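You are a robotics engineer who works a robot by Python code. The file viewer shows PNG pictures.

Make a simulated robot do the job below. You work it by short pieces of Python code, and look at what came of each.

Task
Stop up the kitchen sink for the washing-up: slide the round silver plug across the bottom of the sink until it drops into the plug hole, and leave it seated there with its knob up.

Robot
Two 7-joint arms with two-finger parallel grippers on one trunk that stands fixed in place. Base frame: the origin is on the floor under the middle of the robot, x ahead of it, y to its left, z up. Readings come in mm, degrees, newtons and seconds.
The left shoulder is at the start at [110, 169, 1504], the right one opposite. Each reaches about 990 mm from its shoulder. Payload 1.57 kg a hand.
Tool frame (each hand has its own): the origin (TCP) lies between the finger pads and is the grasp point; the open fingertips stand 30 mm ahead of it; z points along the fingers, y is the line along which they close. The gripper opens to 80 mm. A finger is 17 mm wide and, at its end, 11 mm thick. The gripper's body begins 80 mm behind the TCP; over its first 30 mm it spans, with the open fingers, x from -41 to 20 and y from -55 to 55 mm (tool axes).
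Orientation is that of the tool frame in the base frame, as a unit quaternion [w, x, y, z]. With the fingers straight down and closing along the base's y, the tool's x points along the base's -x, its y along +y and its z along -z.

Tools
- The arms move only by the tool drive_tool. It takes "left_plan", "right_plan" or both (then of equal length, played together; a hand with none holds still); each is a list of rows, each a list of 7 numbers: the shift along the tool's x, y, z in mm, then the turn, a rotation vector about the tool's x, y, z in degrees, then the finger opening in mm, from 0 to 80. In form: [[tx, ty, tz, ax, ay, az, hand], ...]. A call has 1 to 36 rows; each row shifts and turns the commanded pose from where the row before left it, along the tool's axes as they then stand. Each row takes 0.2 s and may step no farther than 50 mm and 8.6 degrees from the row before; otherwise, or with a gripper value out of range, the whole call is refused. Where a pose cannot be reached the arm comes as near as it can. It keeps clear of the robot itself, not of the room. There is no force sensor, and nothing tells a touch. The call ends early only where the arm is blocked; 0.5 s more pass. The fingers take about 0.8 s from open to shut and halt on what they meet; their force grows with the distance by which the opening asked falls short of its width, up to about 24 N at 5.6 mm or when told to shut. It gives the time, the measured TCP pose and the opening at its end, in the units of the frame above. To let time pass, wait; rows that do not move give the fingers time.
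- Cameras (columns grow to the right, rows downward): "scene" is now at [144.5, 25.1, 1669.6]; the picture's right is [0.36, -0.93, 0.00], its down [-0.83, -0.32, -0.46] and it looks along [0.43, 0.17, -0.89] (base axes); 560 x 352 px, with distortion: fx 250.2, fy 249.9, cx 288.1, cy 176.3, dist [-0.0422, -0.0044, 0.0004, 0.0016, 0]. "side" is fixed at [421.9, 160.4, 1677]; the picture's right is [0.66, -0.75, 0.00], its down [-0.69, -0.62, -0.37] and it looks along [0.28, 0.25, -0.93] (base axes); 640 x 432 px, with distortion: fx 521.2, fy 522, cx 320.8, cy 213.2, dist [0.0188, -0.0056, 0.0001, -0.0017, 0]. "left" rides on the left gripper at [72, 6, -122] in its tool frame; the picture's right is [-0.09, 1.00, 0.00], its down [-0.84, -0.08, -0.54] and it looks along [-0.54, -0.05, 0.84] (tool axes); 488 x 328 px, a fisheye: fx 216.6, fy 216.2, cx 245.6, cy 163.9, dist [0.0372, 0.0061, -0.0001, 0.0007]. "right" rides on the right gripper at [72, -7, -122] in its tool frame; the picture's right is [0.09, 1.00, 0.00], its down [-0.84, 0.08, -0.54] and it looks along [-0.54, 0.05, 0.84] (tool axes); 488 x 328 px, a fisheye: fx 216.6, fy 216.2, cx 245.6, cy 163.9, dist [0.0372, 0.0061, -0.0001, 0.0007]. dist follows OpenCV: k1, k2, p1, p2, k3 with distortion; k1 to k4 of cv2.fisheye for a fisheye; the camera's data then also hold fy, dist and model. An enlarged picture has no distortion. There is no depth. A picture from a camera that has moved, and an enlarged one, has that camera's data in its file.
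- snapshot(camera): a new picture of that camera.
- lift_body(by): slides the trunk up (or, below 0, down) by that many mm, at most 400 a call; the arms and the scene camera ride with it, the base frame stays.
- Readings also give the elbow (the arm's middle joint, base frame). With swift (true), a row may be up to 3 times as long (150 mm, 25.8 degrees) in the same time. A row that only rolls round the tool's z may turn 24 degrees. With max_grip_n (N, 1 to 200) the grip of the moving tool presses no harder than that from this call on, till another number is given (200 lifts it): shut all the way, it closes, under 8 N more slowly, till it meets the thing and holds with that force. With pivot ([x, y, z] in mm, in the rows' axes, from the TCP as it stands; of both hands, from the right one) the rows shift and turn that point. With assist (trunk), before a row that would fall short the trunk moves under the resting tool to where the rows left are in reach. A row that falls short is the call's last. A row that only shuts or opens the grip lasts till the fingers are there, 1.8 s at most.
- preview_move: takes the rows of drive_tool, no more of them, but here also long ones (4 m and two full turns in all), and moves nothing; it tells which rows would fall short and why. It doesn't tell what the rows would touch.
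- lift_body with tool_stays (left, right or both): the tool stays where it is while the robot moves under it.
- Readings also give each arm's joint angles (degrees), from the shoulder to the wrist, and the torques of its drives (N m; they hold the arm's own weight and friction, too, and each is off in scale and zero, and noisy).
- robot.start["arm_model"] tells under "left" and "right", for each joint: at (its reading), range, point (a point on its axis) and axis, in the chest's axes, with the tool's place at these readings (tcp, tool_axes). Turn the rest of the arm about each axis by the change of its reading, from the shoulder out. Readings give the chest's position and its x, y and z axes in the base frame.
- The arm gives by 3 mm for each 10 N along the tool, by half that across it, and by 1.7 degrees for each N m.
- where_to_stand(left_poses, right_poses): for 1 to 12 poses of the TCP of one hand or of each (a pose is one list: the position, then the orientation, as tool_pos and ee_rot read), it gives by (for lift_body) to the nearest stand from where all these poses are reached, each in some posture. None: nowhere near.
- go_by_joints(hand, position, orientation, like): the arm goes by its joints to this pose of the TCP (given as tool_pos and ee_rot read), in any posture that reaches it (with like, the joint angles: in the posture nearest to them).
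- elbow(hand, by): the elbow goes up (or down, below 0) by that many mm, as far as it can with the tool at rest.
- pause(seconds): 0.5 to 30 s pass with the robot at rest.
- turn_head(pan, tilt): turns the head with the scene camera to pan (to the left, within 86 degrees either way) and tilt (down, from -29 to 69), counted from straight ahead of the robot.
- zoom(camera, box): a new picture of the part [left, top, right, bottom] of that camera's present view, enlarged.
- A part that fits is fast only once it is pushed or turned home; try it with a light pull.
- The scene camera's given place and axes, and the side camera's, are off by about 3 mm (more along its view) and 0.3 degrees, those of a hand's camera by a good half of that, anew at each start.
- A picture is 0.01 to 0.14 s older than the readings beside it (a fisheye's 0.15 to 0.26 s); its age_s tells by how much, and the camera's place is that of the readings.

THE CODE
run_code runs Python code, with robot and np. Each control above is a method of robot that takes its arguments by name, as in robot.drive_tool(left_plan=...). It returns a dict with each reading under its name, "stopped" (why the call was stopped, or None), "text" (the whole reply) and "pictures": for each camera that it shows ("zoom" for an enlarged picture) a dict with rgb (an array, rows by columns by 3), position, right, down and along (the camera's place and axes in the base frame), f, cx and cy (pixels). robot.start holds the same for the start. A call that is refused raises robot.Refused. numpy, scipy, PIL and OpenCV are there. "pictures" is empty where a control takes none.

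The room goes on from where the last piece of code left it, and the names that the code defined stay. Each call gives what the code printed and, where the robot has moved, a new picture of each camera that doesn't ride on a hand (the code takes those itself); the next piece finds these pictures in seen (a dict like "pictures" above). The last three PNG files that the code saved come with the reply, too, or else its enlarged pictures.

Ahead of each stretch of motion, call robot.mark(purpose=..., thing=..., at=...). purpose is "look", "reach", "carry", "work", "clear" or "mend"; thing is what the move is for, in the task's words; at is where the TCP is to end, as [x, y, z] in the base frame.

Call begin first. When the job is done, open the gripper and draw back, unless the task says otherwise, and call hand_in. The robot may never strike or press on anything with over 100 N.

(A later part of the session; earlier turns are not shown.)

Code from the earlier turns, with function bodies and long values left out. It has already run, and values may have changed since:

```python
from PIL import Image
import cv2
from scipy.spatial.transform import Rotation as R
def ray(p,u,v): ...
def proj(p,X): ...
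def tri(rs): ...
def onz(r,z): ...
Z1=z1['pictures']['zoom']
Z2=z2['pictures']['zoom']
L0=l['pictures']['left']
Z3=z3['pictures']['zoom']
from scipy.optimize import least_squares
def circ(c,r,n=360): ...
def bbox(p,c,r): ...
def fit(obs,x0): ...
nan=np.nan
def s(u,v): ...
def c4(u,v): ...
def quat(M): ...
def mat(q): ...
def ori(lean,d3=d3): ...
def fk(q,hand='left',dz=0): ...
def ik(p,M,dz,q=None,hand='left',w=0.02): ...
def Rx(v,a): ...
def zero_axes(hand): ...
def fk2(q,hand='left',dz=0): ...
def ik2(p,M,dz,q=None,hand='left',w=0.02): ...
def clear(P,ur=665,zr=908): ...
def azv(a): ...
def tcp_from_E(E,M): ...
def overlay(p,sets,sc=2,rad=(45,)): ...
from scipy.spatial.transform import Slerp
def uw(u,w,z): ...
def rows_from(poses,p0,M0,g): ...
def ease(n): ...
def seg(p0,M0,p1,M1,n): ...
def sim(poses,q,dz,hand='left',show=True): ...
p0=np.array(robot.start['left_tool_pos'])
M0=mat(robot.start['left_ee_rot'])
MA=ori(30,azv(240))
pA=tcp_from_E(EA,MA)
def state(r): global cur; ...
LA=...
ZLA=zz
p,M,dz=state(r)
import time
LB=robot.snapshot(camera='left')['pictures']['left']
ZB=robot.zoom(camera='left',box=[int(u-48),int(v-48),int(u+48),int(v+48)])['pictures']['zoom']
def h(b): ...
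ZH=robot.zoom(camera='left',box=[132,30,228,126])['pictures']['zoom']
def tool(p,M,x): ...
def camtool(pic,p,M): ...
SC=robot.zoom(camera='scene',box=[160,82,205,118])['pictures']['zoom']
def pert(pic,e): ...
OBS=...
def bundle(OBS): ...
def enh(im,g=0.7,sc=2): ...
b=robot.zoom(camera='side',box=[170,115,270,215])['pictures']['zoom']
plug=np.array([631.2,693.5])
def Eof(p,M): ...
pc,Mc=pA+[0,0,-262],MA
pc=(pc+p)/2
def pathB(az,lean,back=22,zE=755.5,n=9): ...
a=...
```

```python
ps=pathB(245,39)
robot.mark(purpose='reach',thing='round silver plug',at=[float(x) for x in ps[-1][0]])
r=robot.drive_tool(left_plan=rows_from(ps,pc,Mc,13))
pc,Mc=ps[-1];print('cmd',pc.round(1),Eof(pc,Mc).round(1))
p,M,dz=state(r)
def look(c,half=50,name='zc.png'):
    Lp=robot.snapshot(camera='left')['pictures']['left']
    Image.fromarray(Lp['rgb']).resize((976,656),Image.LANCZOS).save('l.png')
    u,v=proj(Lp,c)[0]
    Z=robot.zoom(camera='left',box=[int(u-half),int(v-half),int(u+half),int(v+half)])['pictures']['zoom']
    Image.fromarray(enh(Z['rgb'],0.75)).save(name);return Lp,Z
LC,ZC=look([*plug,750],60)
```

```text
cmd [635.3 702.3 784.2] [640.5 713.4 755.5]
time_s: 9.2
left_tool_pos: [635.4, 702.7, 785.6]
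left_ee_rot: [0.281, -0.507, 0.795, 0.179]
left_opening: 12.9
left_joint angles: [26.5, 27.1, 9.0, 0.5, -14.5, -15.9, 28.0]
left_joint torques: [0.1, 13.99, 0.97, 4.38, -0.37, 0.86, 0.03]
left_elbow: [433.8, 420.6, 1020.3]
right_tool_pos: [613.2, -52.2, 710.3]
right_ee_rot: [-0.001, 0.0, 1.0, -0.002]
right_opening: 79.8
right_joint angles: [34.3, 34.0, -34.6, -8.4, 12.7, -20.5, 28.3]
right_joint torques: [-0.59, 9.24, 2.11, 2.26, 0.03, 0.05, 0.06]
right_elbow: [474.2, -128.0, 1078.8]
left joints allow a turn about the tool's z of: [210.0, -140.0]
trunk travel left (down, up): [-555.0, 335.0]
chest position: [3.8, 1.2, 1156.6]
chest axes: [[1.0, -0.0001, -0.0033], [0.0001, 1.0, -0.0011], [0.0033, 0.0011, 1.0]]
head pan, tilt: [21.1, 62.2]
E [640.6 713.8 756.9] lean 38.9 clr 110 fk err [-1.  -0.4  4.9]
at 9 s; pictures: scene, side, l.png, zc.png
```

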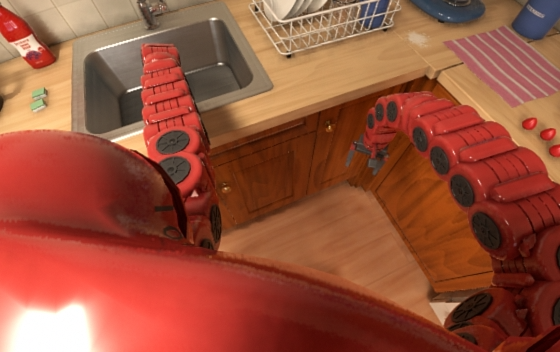

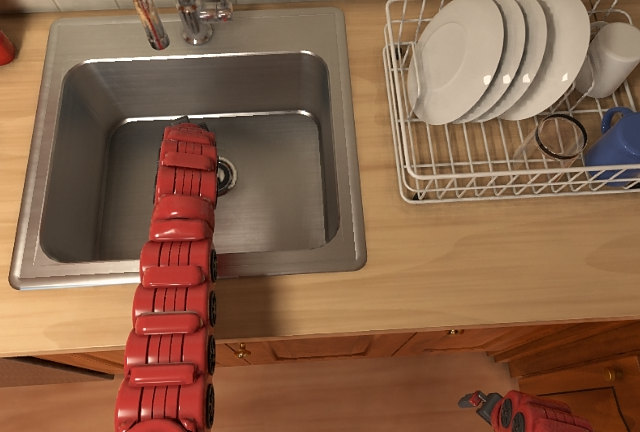

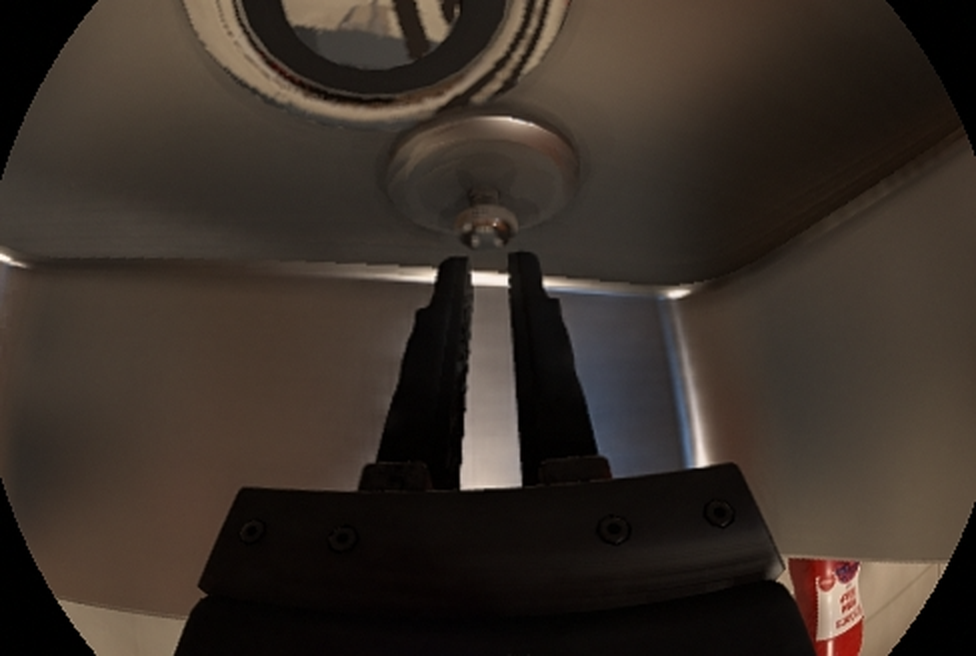

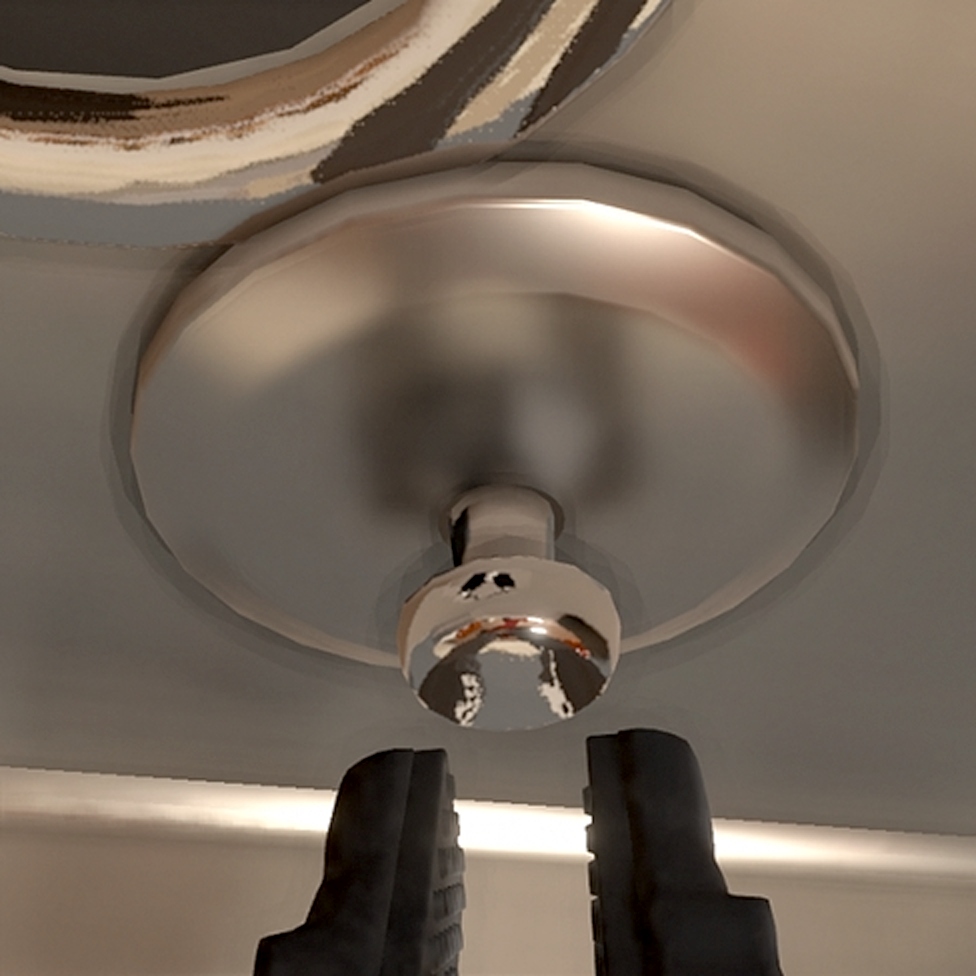

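```python
OBS2=OBS+[('hand',ZC,'disc',h([132,859,195,668])),('hand',ZC,'knob',h([405,617,612,730])),('hand',ZC,'fl',h([nan,nan,nan,247]))]
X=bundle(OBS2)
print('disc alone r=33.8',least_squares(lambda x:bbox(ZC,x,33.8)-h([132,859,195,668]),[630,693,745]).x.round(1))
print('knob alone r=9.6',least_squares(lambda x:bbox(ZC,x,9.6)-h([405,617,612,730]),[630,693,765]).x.round(1))
print(camtool(ZC,p,M))
# fingertip inner corner: closed (this picture) and open (start picture) give its range
def toolray(Z,u,v):
    o,dd=ray(Z,u,v);B=np.c_[Z['right'],Z['down'],Z['along']]
    Bt=np.array([[-0.0909,0.9959,0],[-0.8374,-0.0766,-0.5412],[-0.539,-0.049,0.8408]]).T
    return np.array([72,6,-122.]),Bt@(B.T@dd)
a1=toolray(ZC,*h([444,749]));a2=toolray(ZC,*h([587,736]));a3=toolray(Z3,281,39)
for zt in (24,26,28,30,32): print(zt,[onz(a,zt).round(1) for a in (a1,a2,a3)])
o,dd=ray(ZC,*h([515,742]));print('ray',o,dd,[ (o+dd*t).round(1) for t in (155,160,165,170)])
```

```text
flange [617.8 619.7 739.6  45.8] disc [632.1 695.2 742.5  33.9] knob [763.4   9.7] inner,black [741.8  20.4 740.1  30.9]
sd [0.9 1.2 1.6 0.2 0.9 1.3 1.5 0.2 1.5 0.1] hand err [-0.57 -0.2   1.22  0.07  0.02 -0.01] chi 0.64
disc alone r=33.8 [631.5 695.1 742.5]
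knob alone r=9.6 [630.3 693.  764.6]
(array([  71.1,    6.6, -121.5]), [[-0.091, 0.9959, 0.0006], [-0.836, -0.0761, -0.5434], [-0.5412, -0.05, 0.8395]])
24 [array([10.1, -8.1, 24. ]), array([10.2,  6.5, 24. ]), array([10. , 39.3, 24. ])]
26 [array([ 9.2, -8.3, 26. ]), array([ 9.3,  6.5, 26. ]), array([ 9.2, 39.8, 26. ])]
28 [array([ 8.4, -8.5, 28. ]), array([ 8.5,  6.5, 28. ]), array([ 8.3, 40.3, 28. ])]
30 [array([ 7.5, -8.7, 30. ]), array([ 7.6,  6.5, 30. ]), array([ 7.5, 40.7, 30. ])]
32 [array([ 6.7, -8.9, 32. ]), array([ 6.8,  6.5, 32. ]), array([ 6.6, 41.2, 32. ])]
ray [573.9 586.1 835.5] [ 0.41235101  0.78117426 -0.46875732] [array([637.8, 707.2, 762.8]), array([639.9, 711.1, 760.5]), array([641.9, 715. , 758.2]), array([644. , 718.9, 755.8])]
at 9 s; pictures: none, as the robot has not moved
```

```python
plug=np.array([631.6,695.0]);hole=plug+[-14.3,-75.5];ZK=764.0
for nm,uv,r_ in (('head lower near edge',(510,557),9.9),('stem base',(503,485),5.5),('disc near rim',(500,197),33.9),('flat edge',(500,292),27),('disc foot',(500,163),33.9)):
    o,dd=ray(ZC,*h(uv));t=(np.linalg.norm(plug-o[:2])-r_)/np.linalg.norm(dd[:2]);print(nm,(o+t*dd).round(1))
# tool place as the hand camera's data give it
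pcam=ZC['position']-Mc@np.array([72,6,-122.]);off=pcam-pc;print('camera-based tcp minus commanded',off.round(1))
CP=np.array([8.4,-1.0,14.8])
print('tip now',(pcam+Mc@[8.4,-1,28]).round(1),'contact pt',(pcam+Mc@CP).round(1))
def pushpose(f,l1=22,a1=252,dzk=0):
    az=245+(a1-245)*f;Mt=ori(39+(l1-39)*f,azv(az))
    K=plug+(hole-plug)*f;Cw=np.r_[K-azv(az)[:2]*6.2,ZK+dzk]
    return Cw-Mt@CP-off,Mt
def worst(p_,M_,dz):
    best=1e9
    for q4 in (0,3,6,9,12,15):
      for q3 in (-5,5):
        q,e=ik2(p_+[0,0,5],M_,dz,[40,26,q3,q4,0,-20,30],w=.05)
        if e<1: best=min(best,clear(fk2(q,dz=dz)[2]))
    return round(min(best,999))
for l1 in (20,23,26):
    q=np.array(cur['left_joint angles']);out=[]
    ps=[pushpose(f,l1) for f in (0,.25,.5,.75,1)]
    for a,B in ps:
        q,e=ik2(a+[0,0,5],B,dz,q,w=.05);out.append((round(e,1),round(clear(fk2(q,dz=dz)[2])),worst(a,B,dz)))
    print(l1,q.round(),out,robot.preview_move(left_plan=rows_from(ps,pc,Mc,13))['text'])
print((pushpose(0)[0]-pc).round(1))
```

```text
head lower near edge [626.3 686.6 757.6]
stem base [628.6 690.4 746.9]
disc near rim [614.4 665.7 743. ]
flat edge [618.  671.6 745.2]
disc foot [614.3 665.8 739.7]
camera-based tcp minus commanded [0.1 1.5 1.8]
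tip now [641.  713.5 759. ] contact pt [637.5 706.  769.2]
20 [ 28.  29.   6.   0. -10. -24.  33.] [(np.float64(0.0), 97, 82), (np.float64(0.0), 109, 91), (np.float64(0.0), 123, 101), (np.float64(0.0), 137, 113), (np.float64(0.0), 148, 128)] every row is in reach
23 [ 21.  26.  11.   5.  -7. -26.  31.] [(np.float64(0.0), 97, 82), (np.float64(0.0), 101, 85), (np.float64(0.0), 106, 88), (np.float64(0.0), 110, 92), (np.float64(0.0), 115, 96)] every row is in reach
26 [ 21.  23.  10.   8.  -7. -27.  33.] [(np.float64(0.0), 97, 82), (np.float64(0.0), 94, 79), (np.float64(0.0), 91, 77), (np.float64(0.0), 88, 76), (np.float64(0.0), 87, 76)] every row is in reach
[-3.3 -5.3 -5.2]
at 9 s; pictures: scene, side
```

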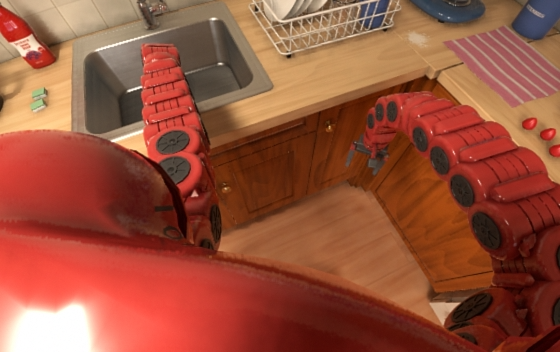

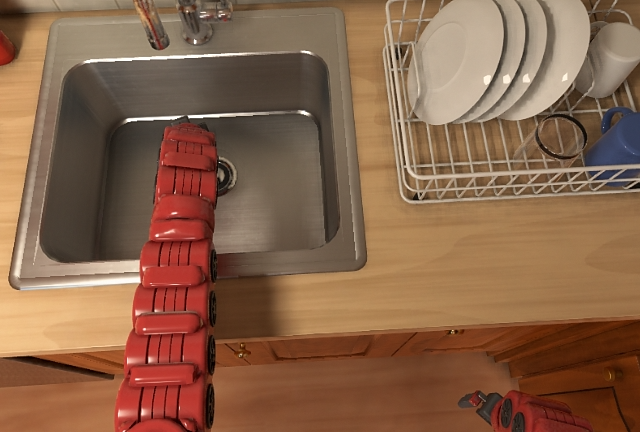

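```python
a0,B0=pushpose(0,23)
first=(np.r_[pc[:2]+(a0[:2]-pc[:2])*0.35,a0[2]],B0)
ps=[first,(a0,B0)]+[pushpose(f,23) for f in np.linspace(0,0.45,8)[1:]]
robot.mark(purpose='work',thing='round silver plug',at=[float(x) for x in ps[-1][0]])
r=robot.drive_tool(left_plan=rows_from(ps,pc,Mc,13))
pc,Mc=ps[-1];print('cmd',pc.round(1))
p,M,dz=state(r)
K=plug+(hole-plug)*.45;print('expected',K)
LD,ZD=look([*K,750],62)
```

```text
cmd [626.2 665.  779.2]
time_s: 11.6
left_tool_pos: [625.2, 664.1, 779.9]
left_ee_rot: [0.229, -0.538, 0.796, 0.155]
left_opening: 13.1
left_joint angles: [16.7, 26.9, 14.4, 1.4, -9.5, -19.4, 27.1]
left_joint torques: [-0.17, 11.08, 0.38, 2.18, -0.19, -0.36, 0.01]
left_elbow: [444.4, 397.4, 1026.5]
right_tool_pos: [613.2, -52.1, 710.2]
right_ee_rot: [-0.001, 0.0, 1.0, -0.001]
right_opening: 79.8
right_joint angles: [34.4, 34.1, -34.7, -8.3, 12.9, -20.6, 28.3]
right_joint torques: [-0.18, 9.31, 1.57, 2.46, 0.1, 0.05, 0.03]
right_elbow: [472.3, -126.9, 1074.9]
left joints allow a turn about the tool's z of: [220.0, -140.0]
trunk travel left (down, up): [-555.0, 335.0]
chest position: [3.9, -0.2, 1154.7]
chest axes: [[1.0, 0.0001, -0.0033], [-0.0001, 1.0, -0.0009], [0.0033, 0.0009, 1.0]]
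head pan, tilt: [21.1, 62.2]
E [628.5 672.2 750. ] lean 32.1 clr 116 fk err [-1.4  0.7  2.5]
expected [625.165 661.025]
at 12 s; pictures: scene, side, l.png, zc.png
```

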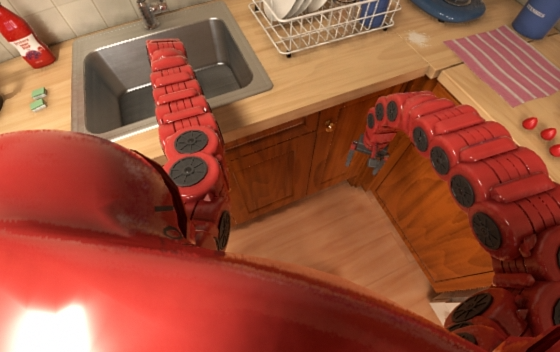

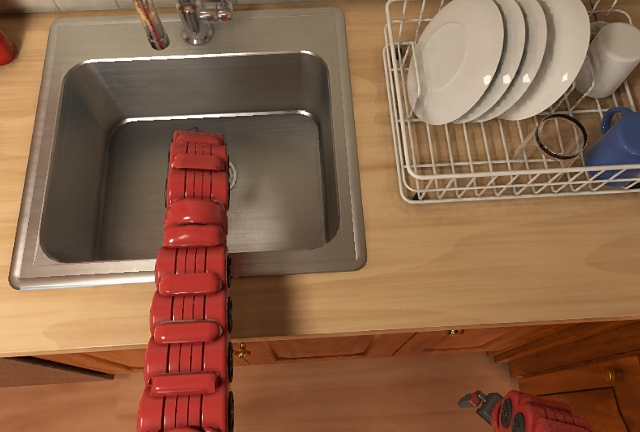

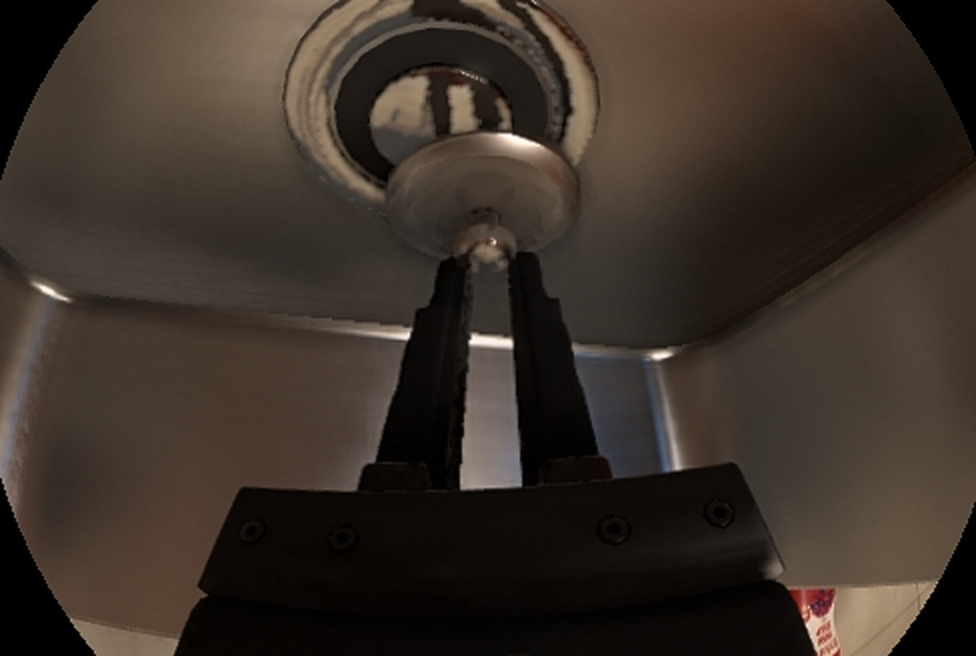

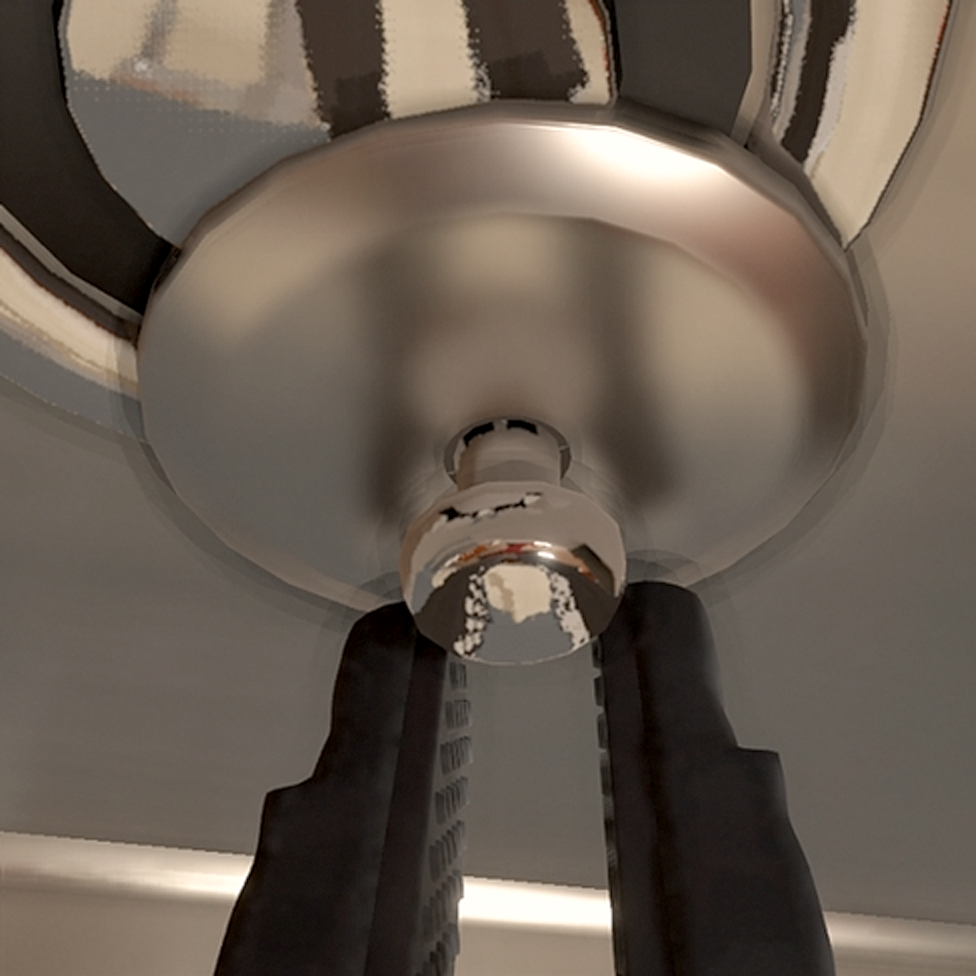

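```python
def fit1(Z,b,r_,x0,z=None):
    def f(x):
        c=x if z is None else np.r_[x,z]
        e=bbox(Z,c,r_)-np.array(b,float);return e[~np.isnan(e)]
    s_=least_squares(f,x0 if z is None else x0[:2]);return s_.x.round(1),s_.fun.round(1)
print('disc',fit1(ZD,h([137,868,118,nan]),33.9,[625,660,743]))
print('knob',fit1(ZD,h([404,622,540,665]),9.7,[625,660,763]))
ZD2=robot.zoom(camera='left',box=[135,0,305,150])['pictures']['zoom']
im=cv2.resize(ZD2['rgb'],None,fx=2,fy=2,interpolation=cv2.INTER_CUBIC);im=enh(ZD2['rgb'],.75).copy()
def draw(im,Z,c,r_,col=(0,255,0)):
    q=proj(Z,circ(c,r_,90))*2+.5
    for k in q: cv2.circle(im,(int(round(k[0])),int(round(k[1]))),1,col,-1)
draw(im,ZD2,[*hole,739.6],45.8);draw(im,ZD2,[*hole,741.8],20.4);draw(im,ZD2,[*K,742.7],33.9,(255,255,0))
Image.fromarray(im).save('zd.png')
```

```text
disc (array([620.5, 653.7, 745. ]), array([0., 0., 0.]))
knob (array([620.7, 653.8, 765.3]), array([ 0.1, -0.1, -0.2,  0.2]))
at 12 s; pictures: zd.png
```

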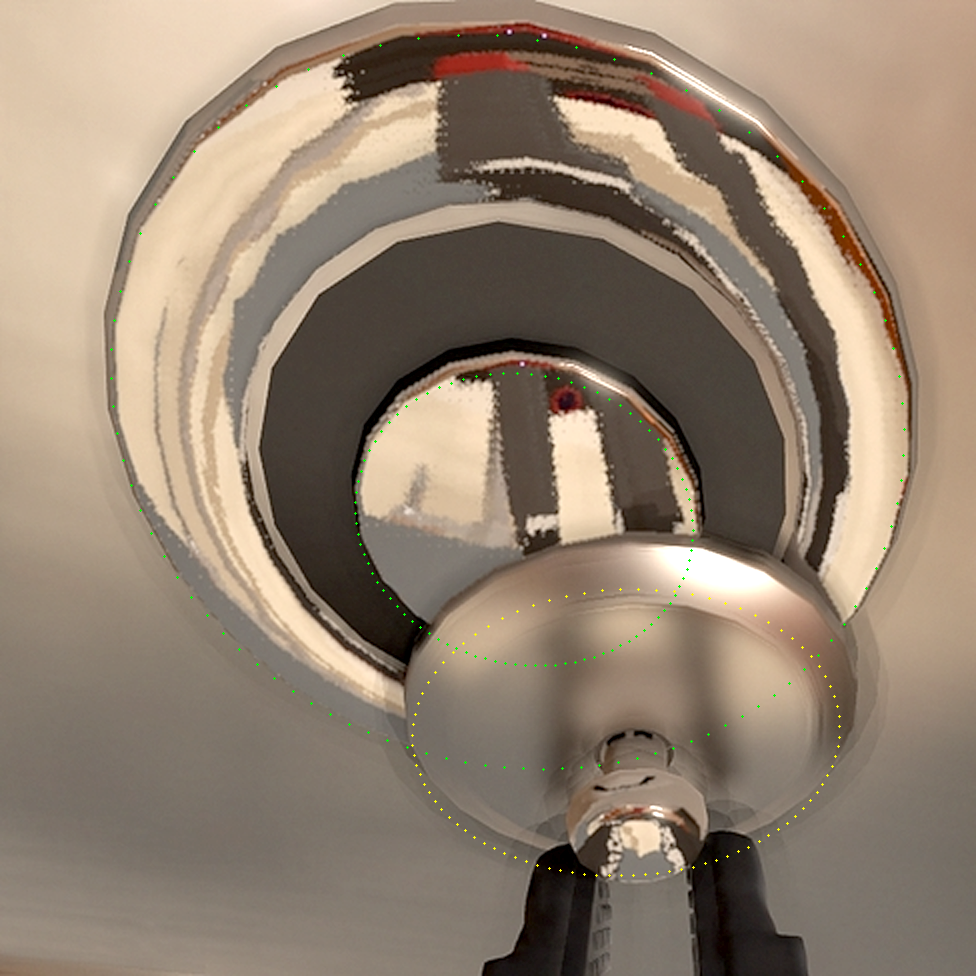

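```python
print('flange',fit1(ZD2,h([105,917,2,nan]),45.8,[617,619,740]))
print('black',fit1(ZD2,h([259,786,222,nan]),30.9,[617,619,740]))
print('inner',fit1(ZD2,h([357,698,352,nan]),20.4,[617,619,740]))
print('disc',fit1(ZD2,h([405,856,543,nan]),33.9,[625,660,743]))
print('camera-based tcp minus commanded',(ZD2['position']-Mc@np.array([72,6,-122.])-pc).round(1))
print('flange in ZH',fit1(ZH,h([176,906,218,813]),45.8,[617,619,740]),'black',fit1(ZH,h([310,796,353,744]),30.9,[617,619,740]))
print('disc in ZC',fit1(ZC,h([132,859,195,nan]),33.9,[625,660,743]),'knob',fit1(ZC,h([405,617,612,730]),9.7,[625,660,763]))
```

```text
flange (array([615.6, 617.8, 740.6]), array([ 0.,  0., -0.]))
black (array([615.6, 617.8, 740.5]), array([ 0.,  0., -0.]))
inner (array([616. , 618.3, 741.1]), array([-0.,  0.,  0.]))
disc (array([620.9, 654.3, 744.1]), array([ 0., -0.,  0.]))
camera-based tcp minus commanded [-2.3 -0.4 -0.8]
flange in ZH (array([616.5, 618.5, 742.3]), array([-0.3,  0.3,  0.3, -0.4])) black (array([617.1, 619. , 741.9]), array([-0. ,  0. ,  0.1, -0.1]))
disc in ZC (array([631.6, 695.3, 742.5]), array([0., 0., 0.])) knob (array([630.9, 694.2, 763.8]), array([-0.7,  0.8,  1.3, -1.5]))
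at 12 s; pictures: none, as the robot has not moved
```

```python
CP2=np.array([8.4,-1,11.]);C0=pc+Mc@CP2;rem=np.array([-5.4,-36.6,1.2])
M1=ori(23,azv(252));sl=Slerp([0,1],R.from_matrix([Mc,M1]))
ps=[]
for f in (0.12,0.27,0.42,0.57,0.70,0.81,0.90,0.96,1.0):
    Mt=sl(f).as_matrix();ps.append((C0+rem*f-Mt@CP2,Mt))
rows=rows_from(ps,pc,Mc,13);pv=robot.preview_move(left_plan=rows)['text'];print(pv)
if pv.startswith('every'):
    robot.mark(purpose='work',thing='round silver plug',at=[float(x) for x in ps[-1][0]])
    r=robot.drive_tool(left_plan=rows)
    pc,Mc=ps[-1];print('cmd',pc.round(1))
    p,M,dz=state(r)
    LE,ZE=look([*hole,745],75)
```

```text
every row is in reach
cmd [621.3 630.4 780. ]
time_s: 13.9
left_tool_pos: [620.8, 630.4, 780.8]
left_ee_rot: [0.165, -0.575, 0.793, 0.117]
left_opening: 13.1
left_joint angles: [18.5, 28.7, 12.5, 0.1, -9.9, -22.1, 31.1]
left_joint torques: [-0.12, 10.83, 0.09, 1.83, -0.13, -0.93, 0.05]
left_elbow: [452.3, 397.8, 1055.0]
right_tool_pos: [613.1, -52.2, 710.2]
right_ee_rot: [-0.001, 0.0, 1.0, -0.002]
right_opening: 79.8
right_joint angles: [34.4, 34.1, -34.7, -8.3, 12.9, -20.6, 28.3]
right_joint torques: [-0.05, 9.46, 1.88, 2.59, 0.04, 0.09, 0.03]
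right_elbow: [472.3, -126.9, 1074.9]
left joints allow a turn about the tool's z of: [210.0, -140.0]
trunk travel left (down, up): [-555.0, 335.0]
chest position: [3.8, 0.0, 1154.7]
chest axes: [[1.0, 0.0001, -0.0032], [-0.0001, 1.0, -0.001], [0.0032, 0.001, 1.0]]
head pan, tilt: [21.1, 62.2]
E [622.2 634.2 749.9] lean 23.3 clr 141 fk err [-0.   0.2  2.6]
at 14 s; pictures: scene, side, l.png, zc.png
```

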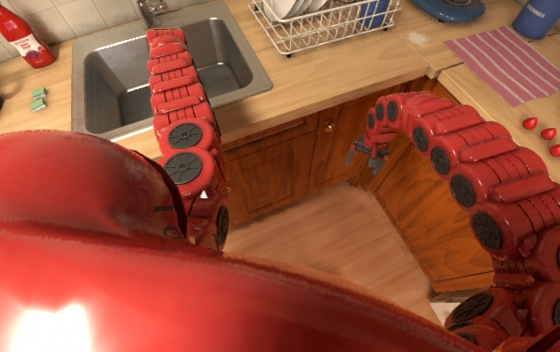

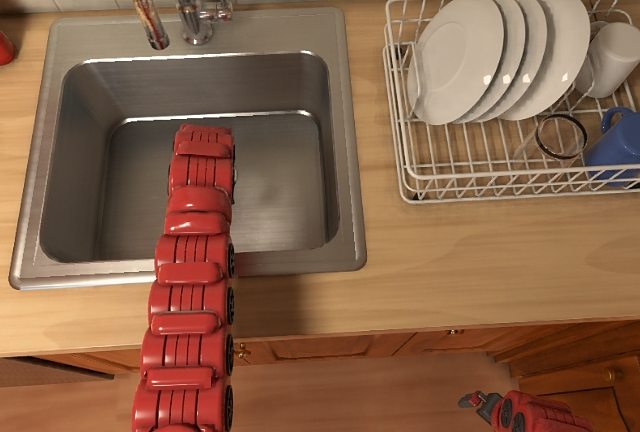

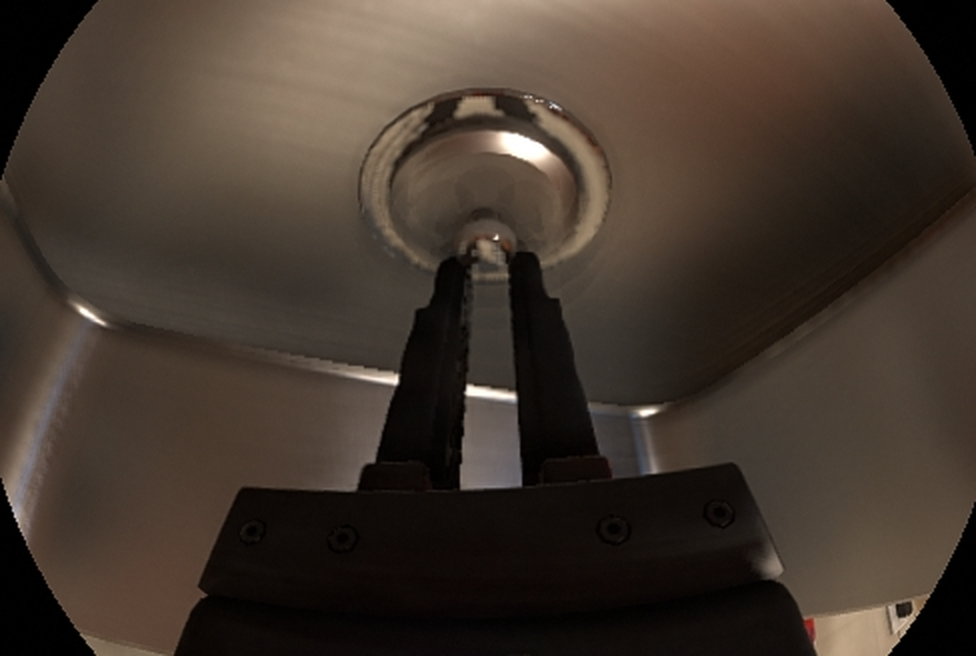

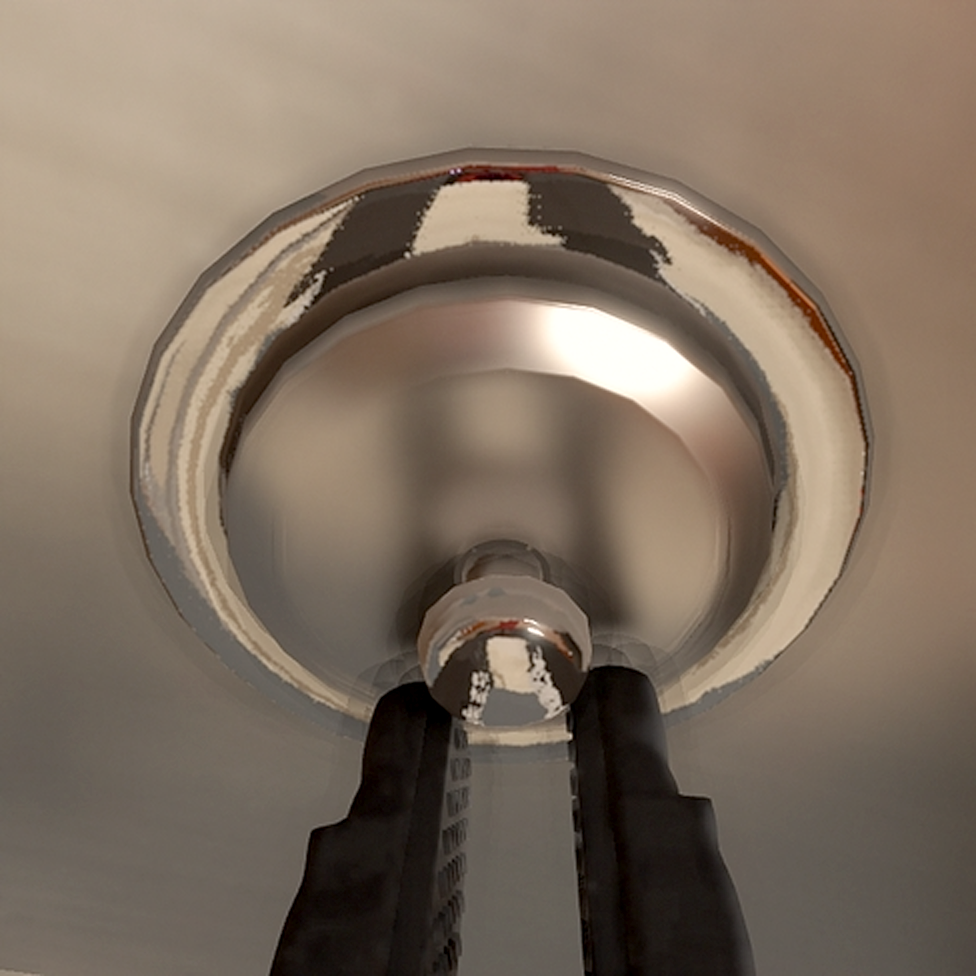

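```python
print('flange',fit1(ZE,h([131,874,148,761]),45.8,[617,619,740]),fit1(ZE,h([131,874,148,nan]),45.8,[617,619,740]))
print('disc',fit1(ZE,h([225,777,296,nan]),33.9,[617,619,743]))
print('knob',fit1(ZE,h([421,589,619,726]),9.7,[617,619,763]))
u,v=proj(LE,[*hole,745])[0]
Zs=[robot.zoom(camera='left',box=b)['pictures']['zoom'] for b in ([int(u-70),int(v-55),int(u+10),int(v+45)],[int(u-10),int(v-55),int(u+70),int(v+45)])]
for i,Z in enumerate(Zs): Image.fromarray(enh(Z['rgb'],.7)).save(f'e{i}.png')
im=enh(ZE['rgb'],.75).copy()
fc=fit1(ZE,h([131,874,148,nan]),45.8,[617,619,740])[0]
draw(im,ZE,fc+[0,0,3.3],33.9,(255,0,0));draw(im,ZE,fc+[0,0,24],9.7,(255,0,0));draw(im,ZE,fc,45.8)
Image.fromarray(im).save('e2.png')
```

```text
flange (array([616.3, 619.4, 741.5]), array([ 0.3, -0.3, -0.2,  0.4])) (array([616.3, 619.3, 741.7]), array([0., 0., 0.]))
disc (array([616.7, 619.1, 746.5]), array([-0.,  0.,  0.]))
knob (array([618.2, 622.1, 763.6]), array([ 1.3, -1.3, -1.8,  2. ]))
at 14 s; pictures: e0.png, e1.png, e2.png
```

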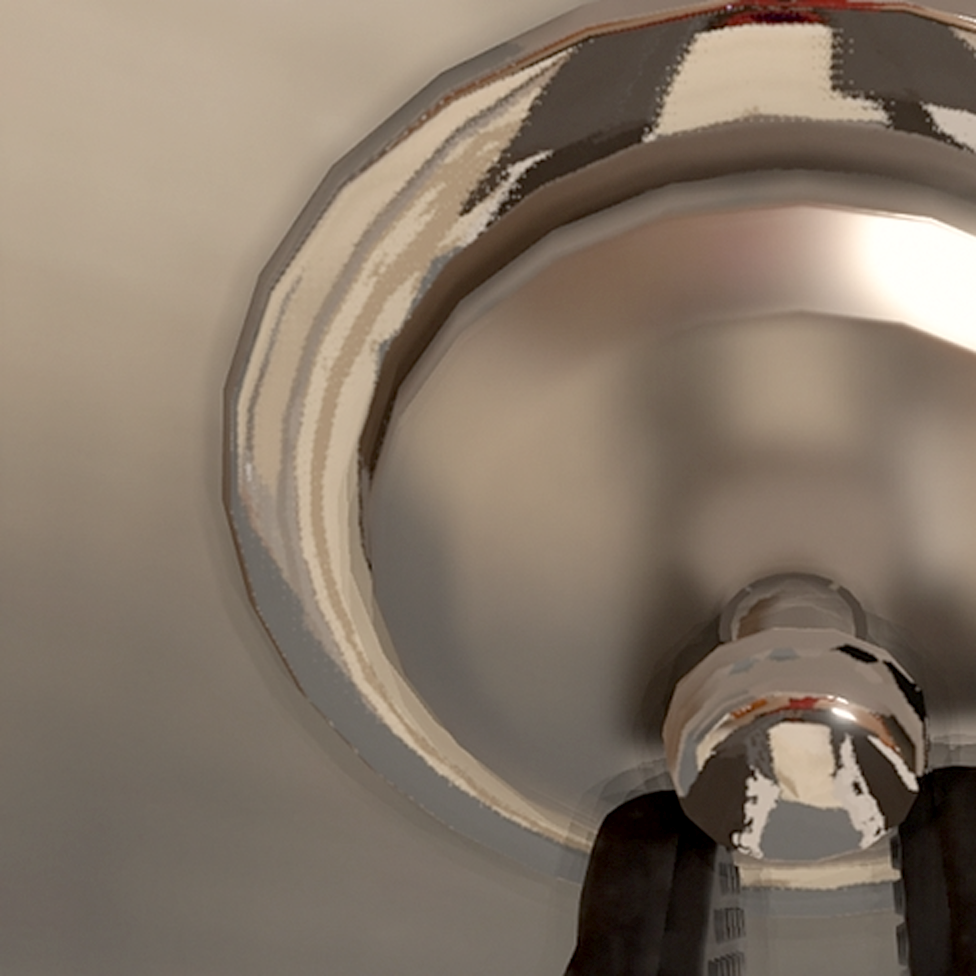

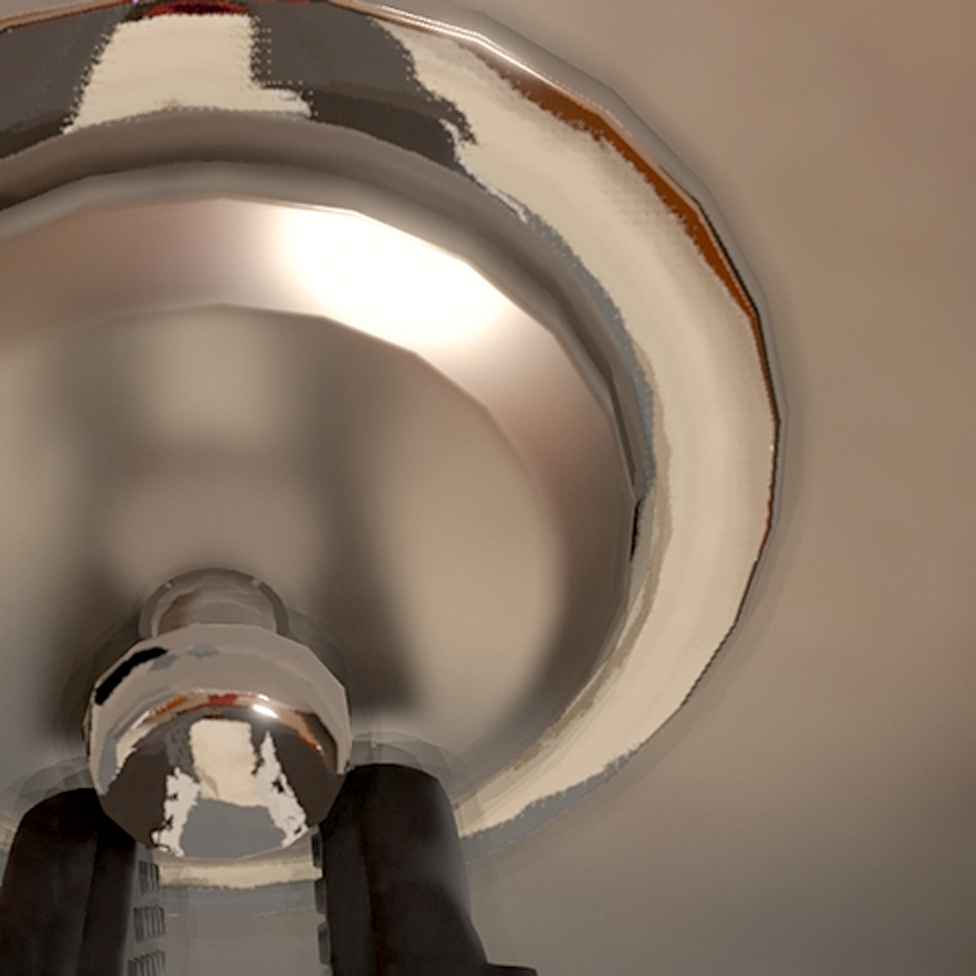

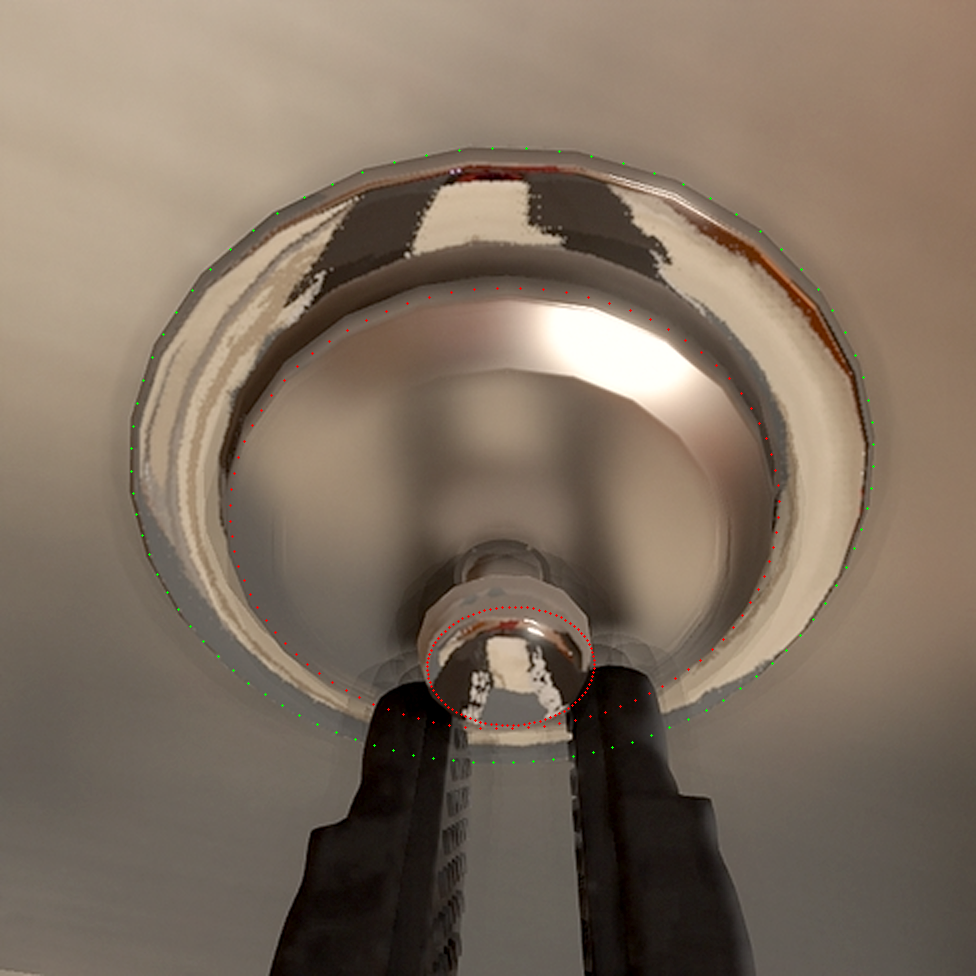

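```python
def circ3(c,Rm,r_,hh,n=240):
    t=np.linspace(0,2*np.pi,n,endpoint=False)
    return c+np.c_[r_*np.cos(t),r_*np.sin(t),np.full(n,hh)]@Rm.T
def bb3(Z,c,Rm,r_,hh):
    q=proj(Z,circ3(c,Rm,r_,hh))*2+.5;return np.array([q[:,0].min(),q[:,0].max(),q[:,1].min(),q[:,1].max()])
# features: rim, flat edge, stem base, head lower, knob top
FE={'C':(ZC,[[132,859,197,668],[nan,nan,292,nan],[nan,nan,485,nan],[399,622,557,nan],[nan,nan,nan,730]]),
    'D':(ZD,[[137,868,118,nan],[nan,nan,212,nan],[nan,nan,418,nan],[400,627,480,nan],[nan,nan,nan,665]]),
    'E':(ZE,[[226,777,296,nan],[nan,nan,368,nan],[nan,nan,540,nan],[418,591,575,nan],[nan,nan,nan,726]])}
RS=[33.9,27,6,10.2,9.3]
def resid(Z,F,c,Rm,H):
    e=np.concatenate([bb3(Z,c,Rm,r_,hh)-np.array(b,float) for r_,hh,b in zip(RS,H,F)]);return e[~np.isnan(e)]
s_=least_squares(lambda x:resid(*FE['C'],x[:3],np.eye(3),np.r_[0,x[3:]]),[631,695,743,2,4,15,21]);H=np.r_[0,s_.x[3:]];print('C',s_.x.round(1),s_.fun.round(1))
for k in 'DE':
    s_=least_squares(lambda x:resid(*FE[k],x[:3],R.from_rotvec(np.radians([x[3],x[4],0])).as_matrix(),H),[620,640,743,0,0]);print(k,s_.x.round(1),s_.fun.round(1))
Z=robot.zoom(camera='left',box=[int(u-30),int(v-5),int(u+30),int(v+55)])['pictures']['zoom']
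Image.fromarray(enh(Z['rgb'],.6)).save('e0.png')
```

```text
C [631.6 695.6 742.3   2.5   4.6  15.2  21.3] [ 2.7  1.3 -1.5  1.9  0.   0.  -0.8 -3.2  0.3  0. ]
D [ 6.204e+02  6.537e+02  7.444e+02 -7.000e-01 -0.000e+00] [ 0.5 -0.5 -2.2  1.6 -1.2  1.  -1.1  1.5  0.3]
E [616.6 619.1 745.   -1.8   1.6] [ 0.6 -0.6 -1.5  2.1 -2.5  0.6 -0.6 -0.2  2.2]
at 14 s; pictures: e0.png
```

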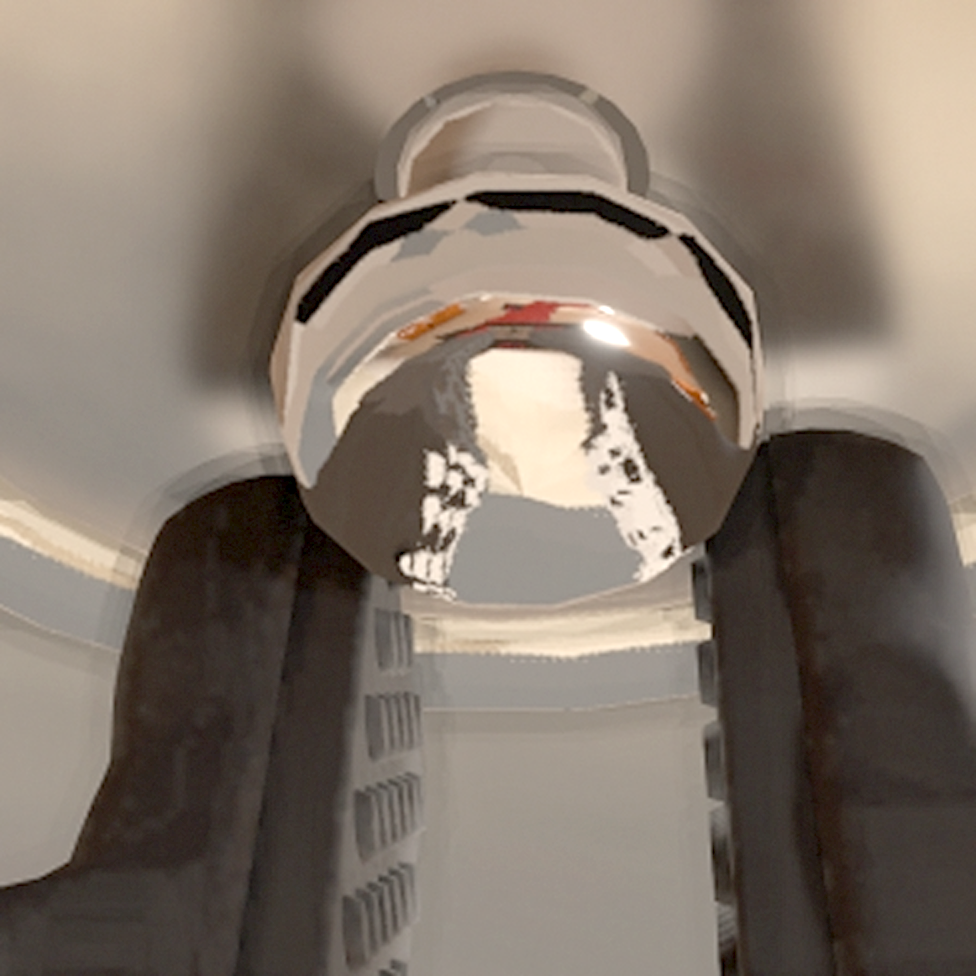

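```python
robot.mark(purpose='clear',thing='round silver plug',at=[float(x) for x in pc])
r=robot.drive_tool(left_plan=[[0,0,0,0,0,0,30]])
p,M,dz=state(r)
time.sleep(0.4)
LF=robot.snapshot(camera='left')['pictures']['left']
ZF=robot.zoom(camera='left',box=[int(u-75),int(v-75),int(u+75),int(v+75)])['pictures']['zoom']
Image.fromarray(enh(ZF['rgb'],.75)).save('zf.png');print(ZF['f'],ZF['cx'],ZF['cy'],ZE['f'],ZE['cx'],ZE['cy'])
```

```text
time_s: 14.4
left_tool_pos: [620.9, 629.9, 780.7]
left_ee_rot: [0.163, -0.574, 0.794, 0.117]
left_opening: 30.2
left_joint angles: [18.5, 28.7, 12.5, 0.1, -9.9, -22.2, 31.1]
left_joint torques: [0.02, 13.15, 0.59, 4.3, -0.28, 0.49, -0.02]
left_elbow: [453.0, 399.0, 1054.7]
right_tool_pos: [613.2, -52.3, 710.2]
right_ee_rot: [-0.001, 0.0, 1.0, -0.002]
right_opening: 79.8
right_joint angles: [34.4, 34.1, -34.7, -8.3, 12.9, -20.6, 28.3]
right_joint torques: [-0.08, 9.13, 1.52, 2.59, 0.08, 0.12, 0.02]
right_elbow: [472.3, -126.9, 1074.9]
left joints allow a turn about the tool's z of: [210.0, -140.0]
trunk travel left (down, up): [-555.0, 335.0]
chest position: [3.9, -0.1, 1154.7]
chest axes: [[1.0, -0.0001, -0.0033], [0.0, 1.0, -0.001], [0.0033, 0.001, 1.0]]
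head pan, tilt: [21.1, 62.2]
E [622.2 633.7 749.8] lean 23.1 clr 141 fk err [-1.1 -0.1  2.1]
598.3 260.2 439.9 598.3 260.2 439.9
at 14 s; pictures: scene, side, zf.png
```

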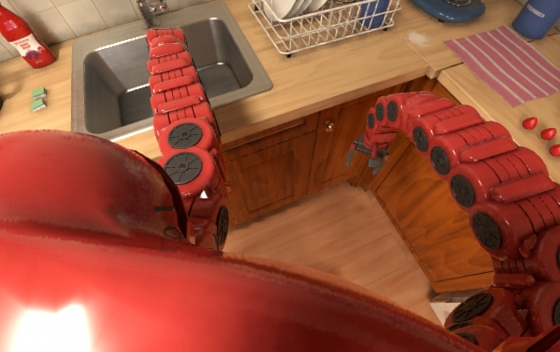

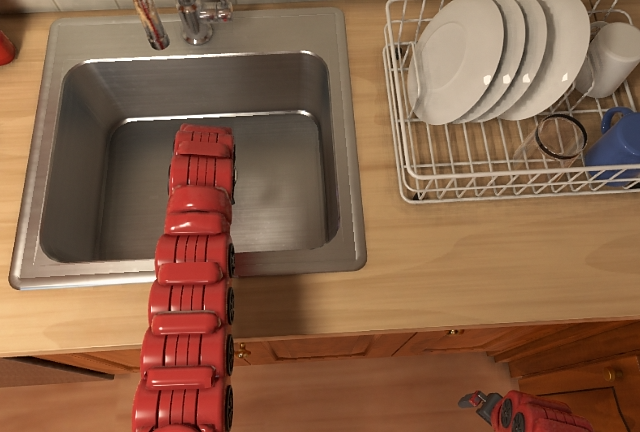

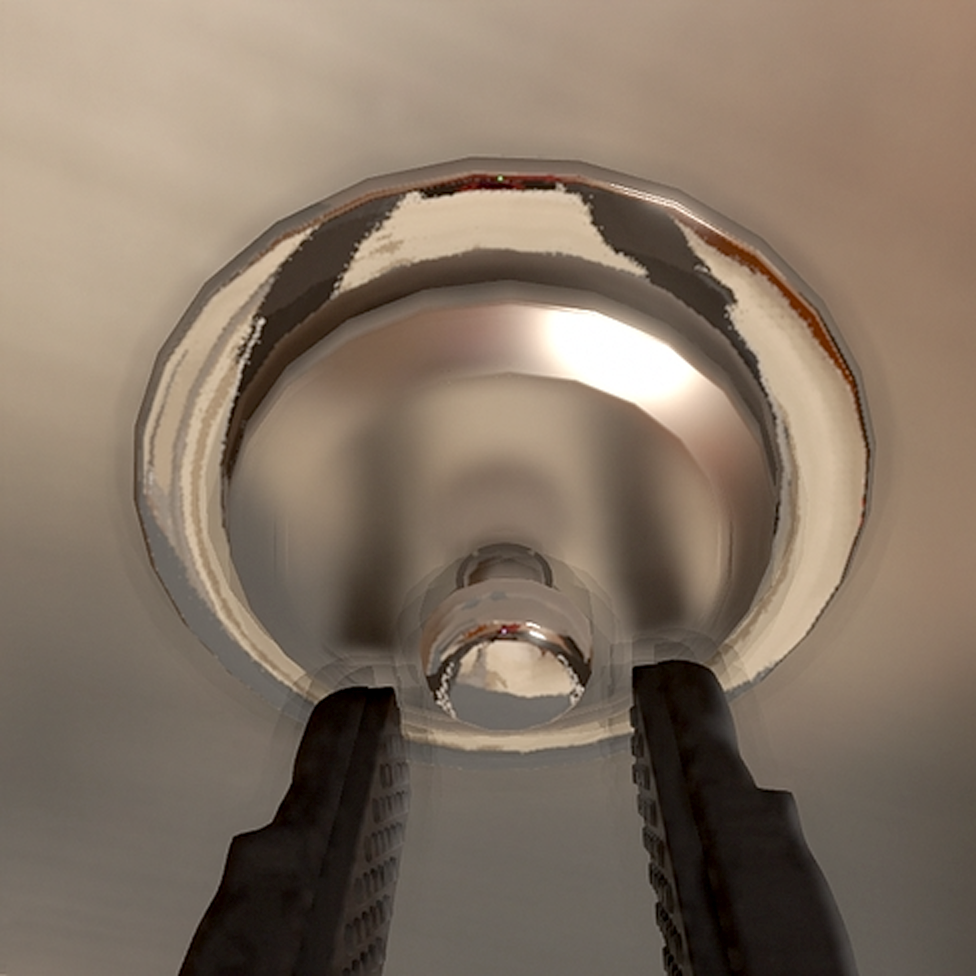

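```python
T={}
for nm,b in dict(l=[185,60,267,142],r=[222,60,304,142],far=[203,90,285,172]).items():
    T[nm]=robot.zoom(camera='left',box=b)['pictures']['zoom']
    g=T[nm]['rgb']
    lab=cv2.cvtColor(cv2.resize(g,None,fx=2,fy=2,interpolation=cv2.INTER_CUBIC),cv2.COLOR_RGB2LAB)
    lab[...,0]=cv2.createCLAHE(4.0,(6,6)).apply(lab[...,0])
    Image.fromarray(cv2.cvtColor(lab,cv2.COLOR_LAB2RGB)).save(f't_{nm}.png')
    print(nm,T[nm]['f'],T[nm]['cx'],T[nm]['cy'],T[nm]['position'])
```

```text
l 1142.3 358.8 604.4 [578.9 524.6 863.8]
r 1143.9 141.4 604.0 [578.9 524.6 863.8]
far 1231.1 253.3 441.1 [578.9 524.6 863.8]
at 14 s; pictures: t_l.png, t_r.png, t_far.png
```

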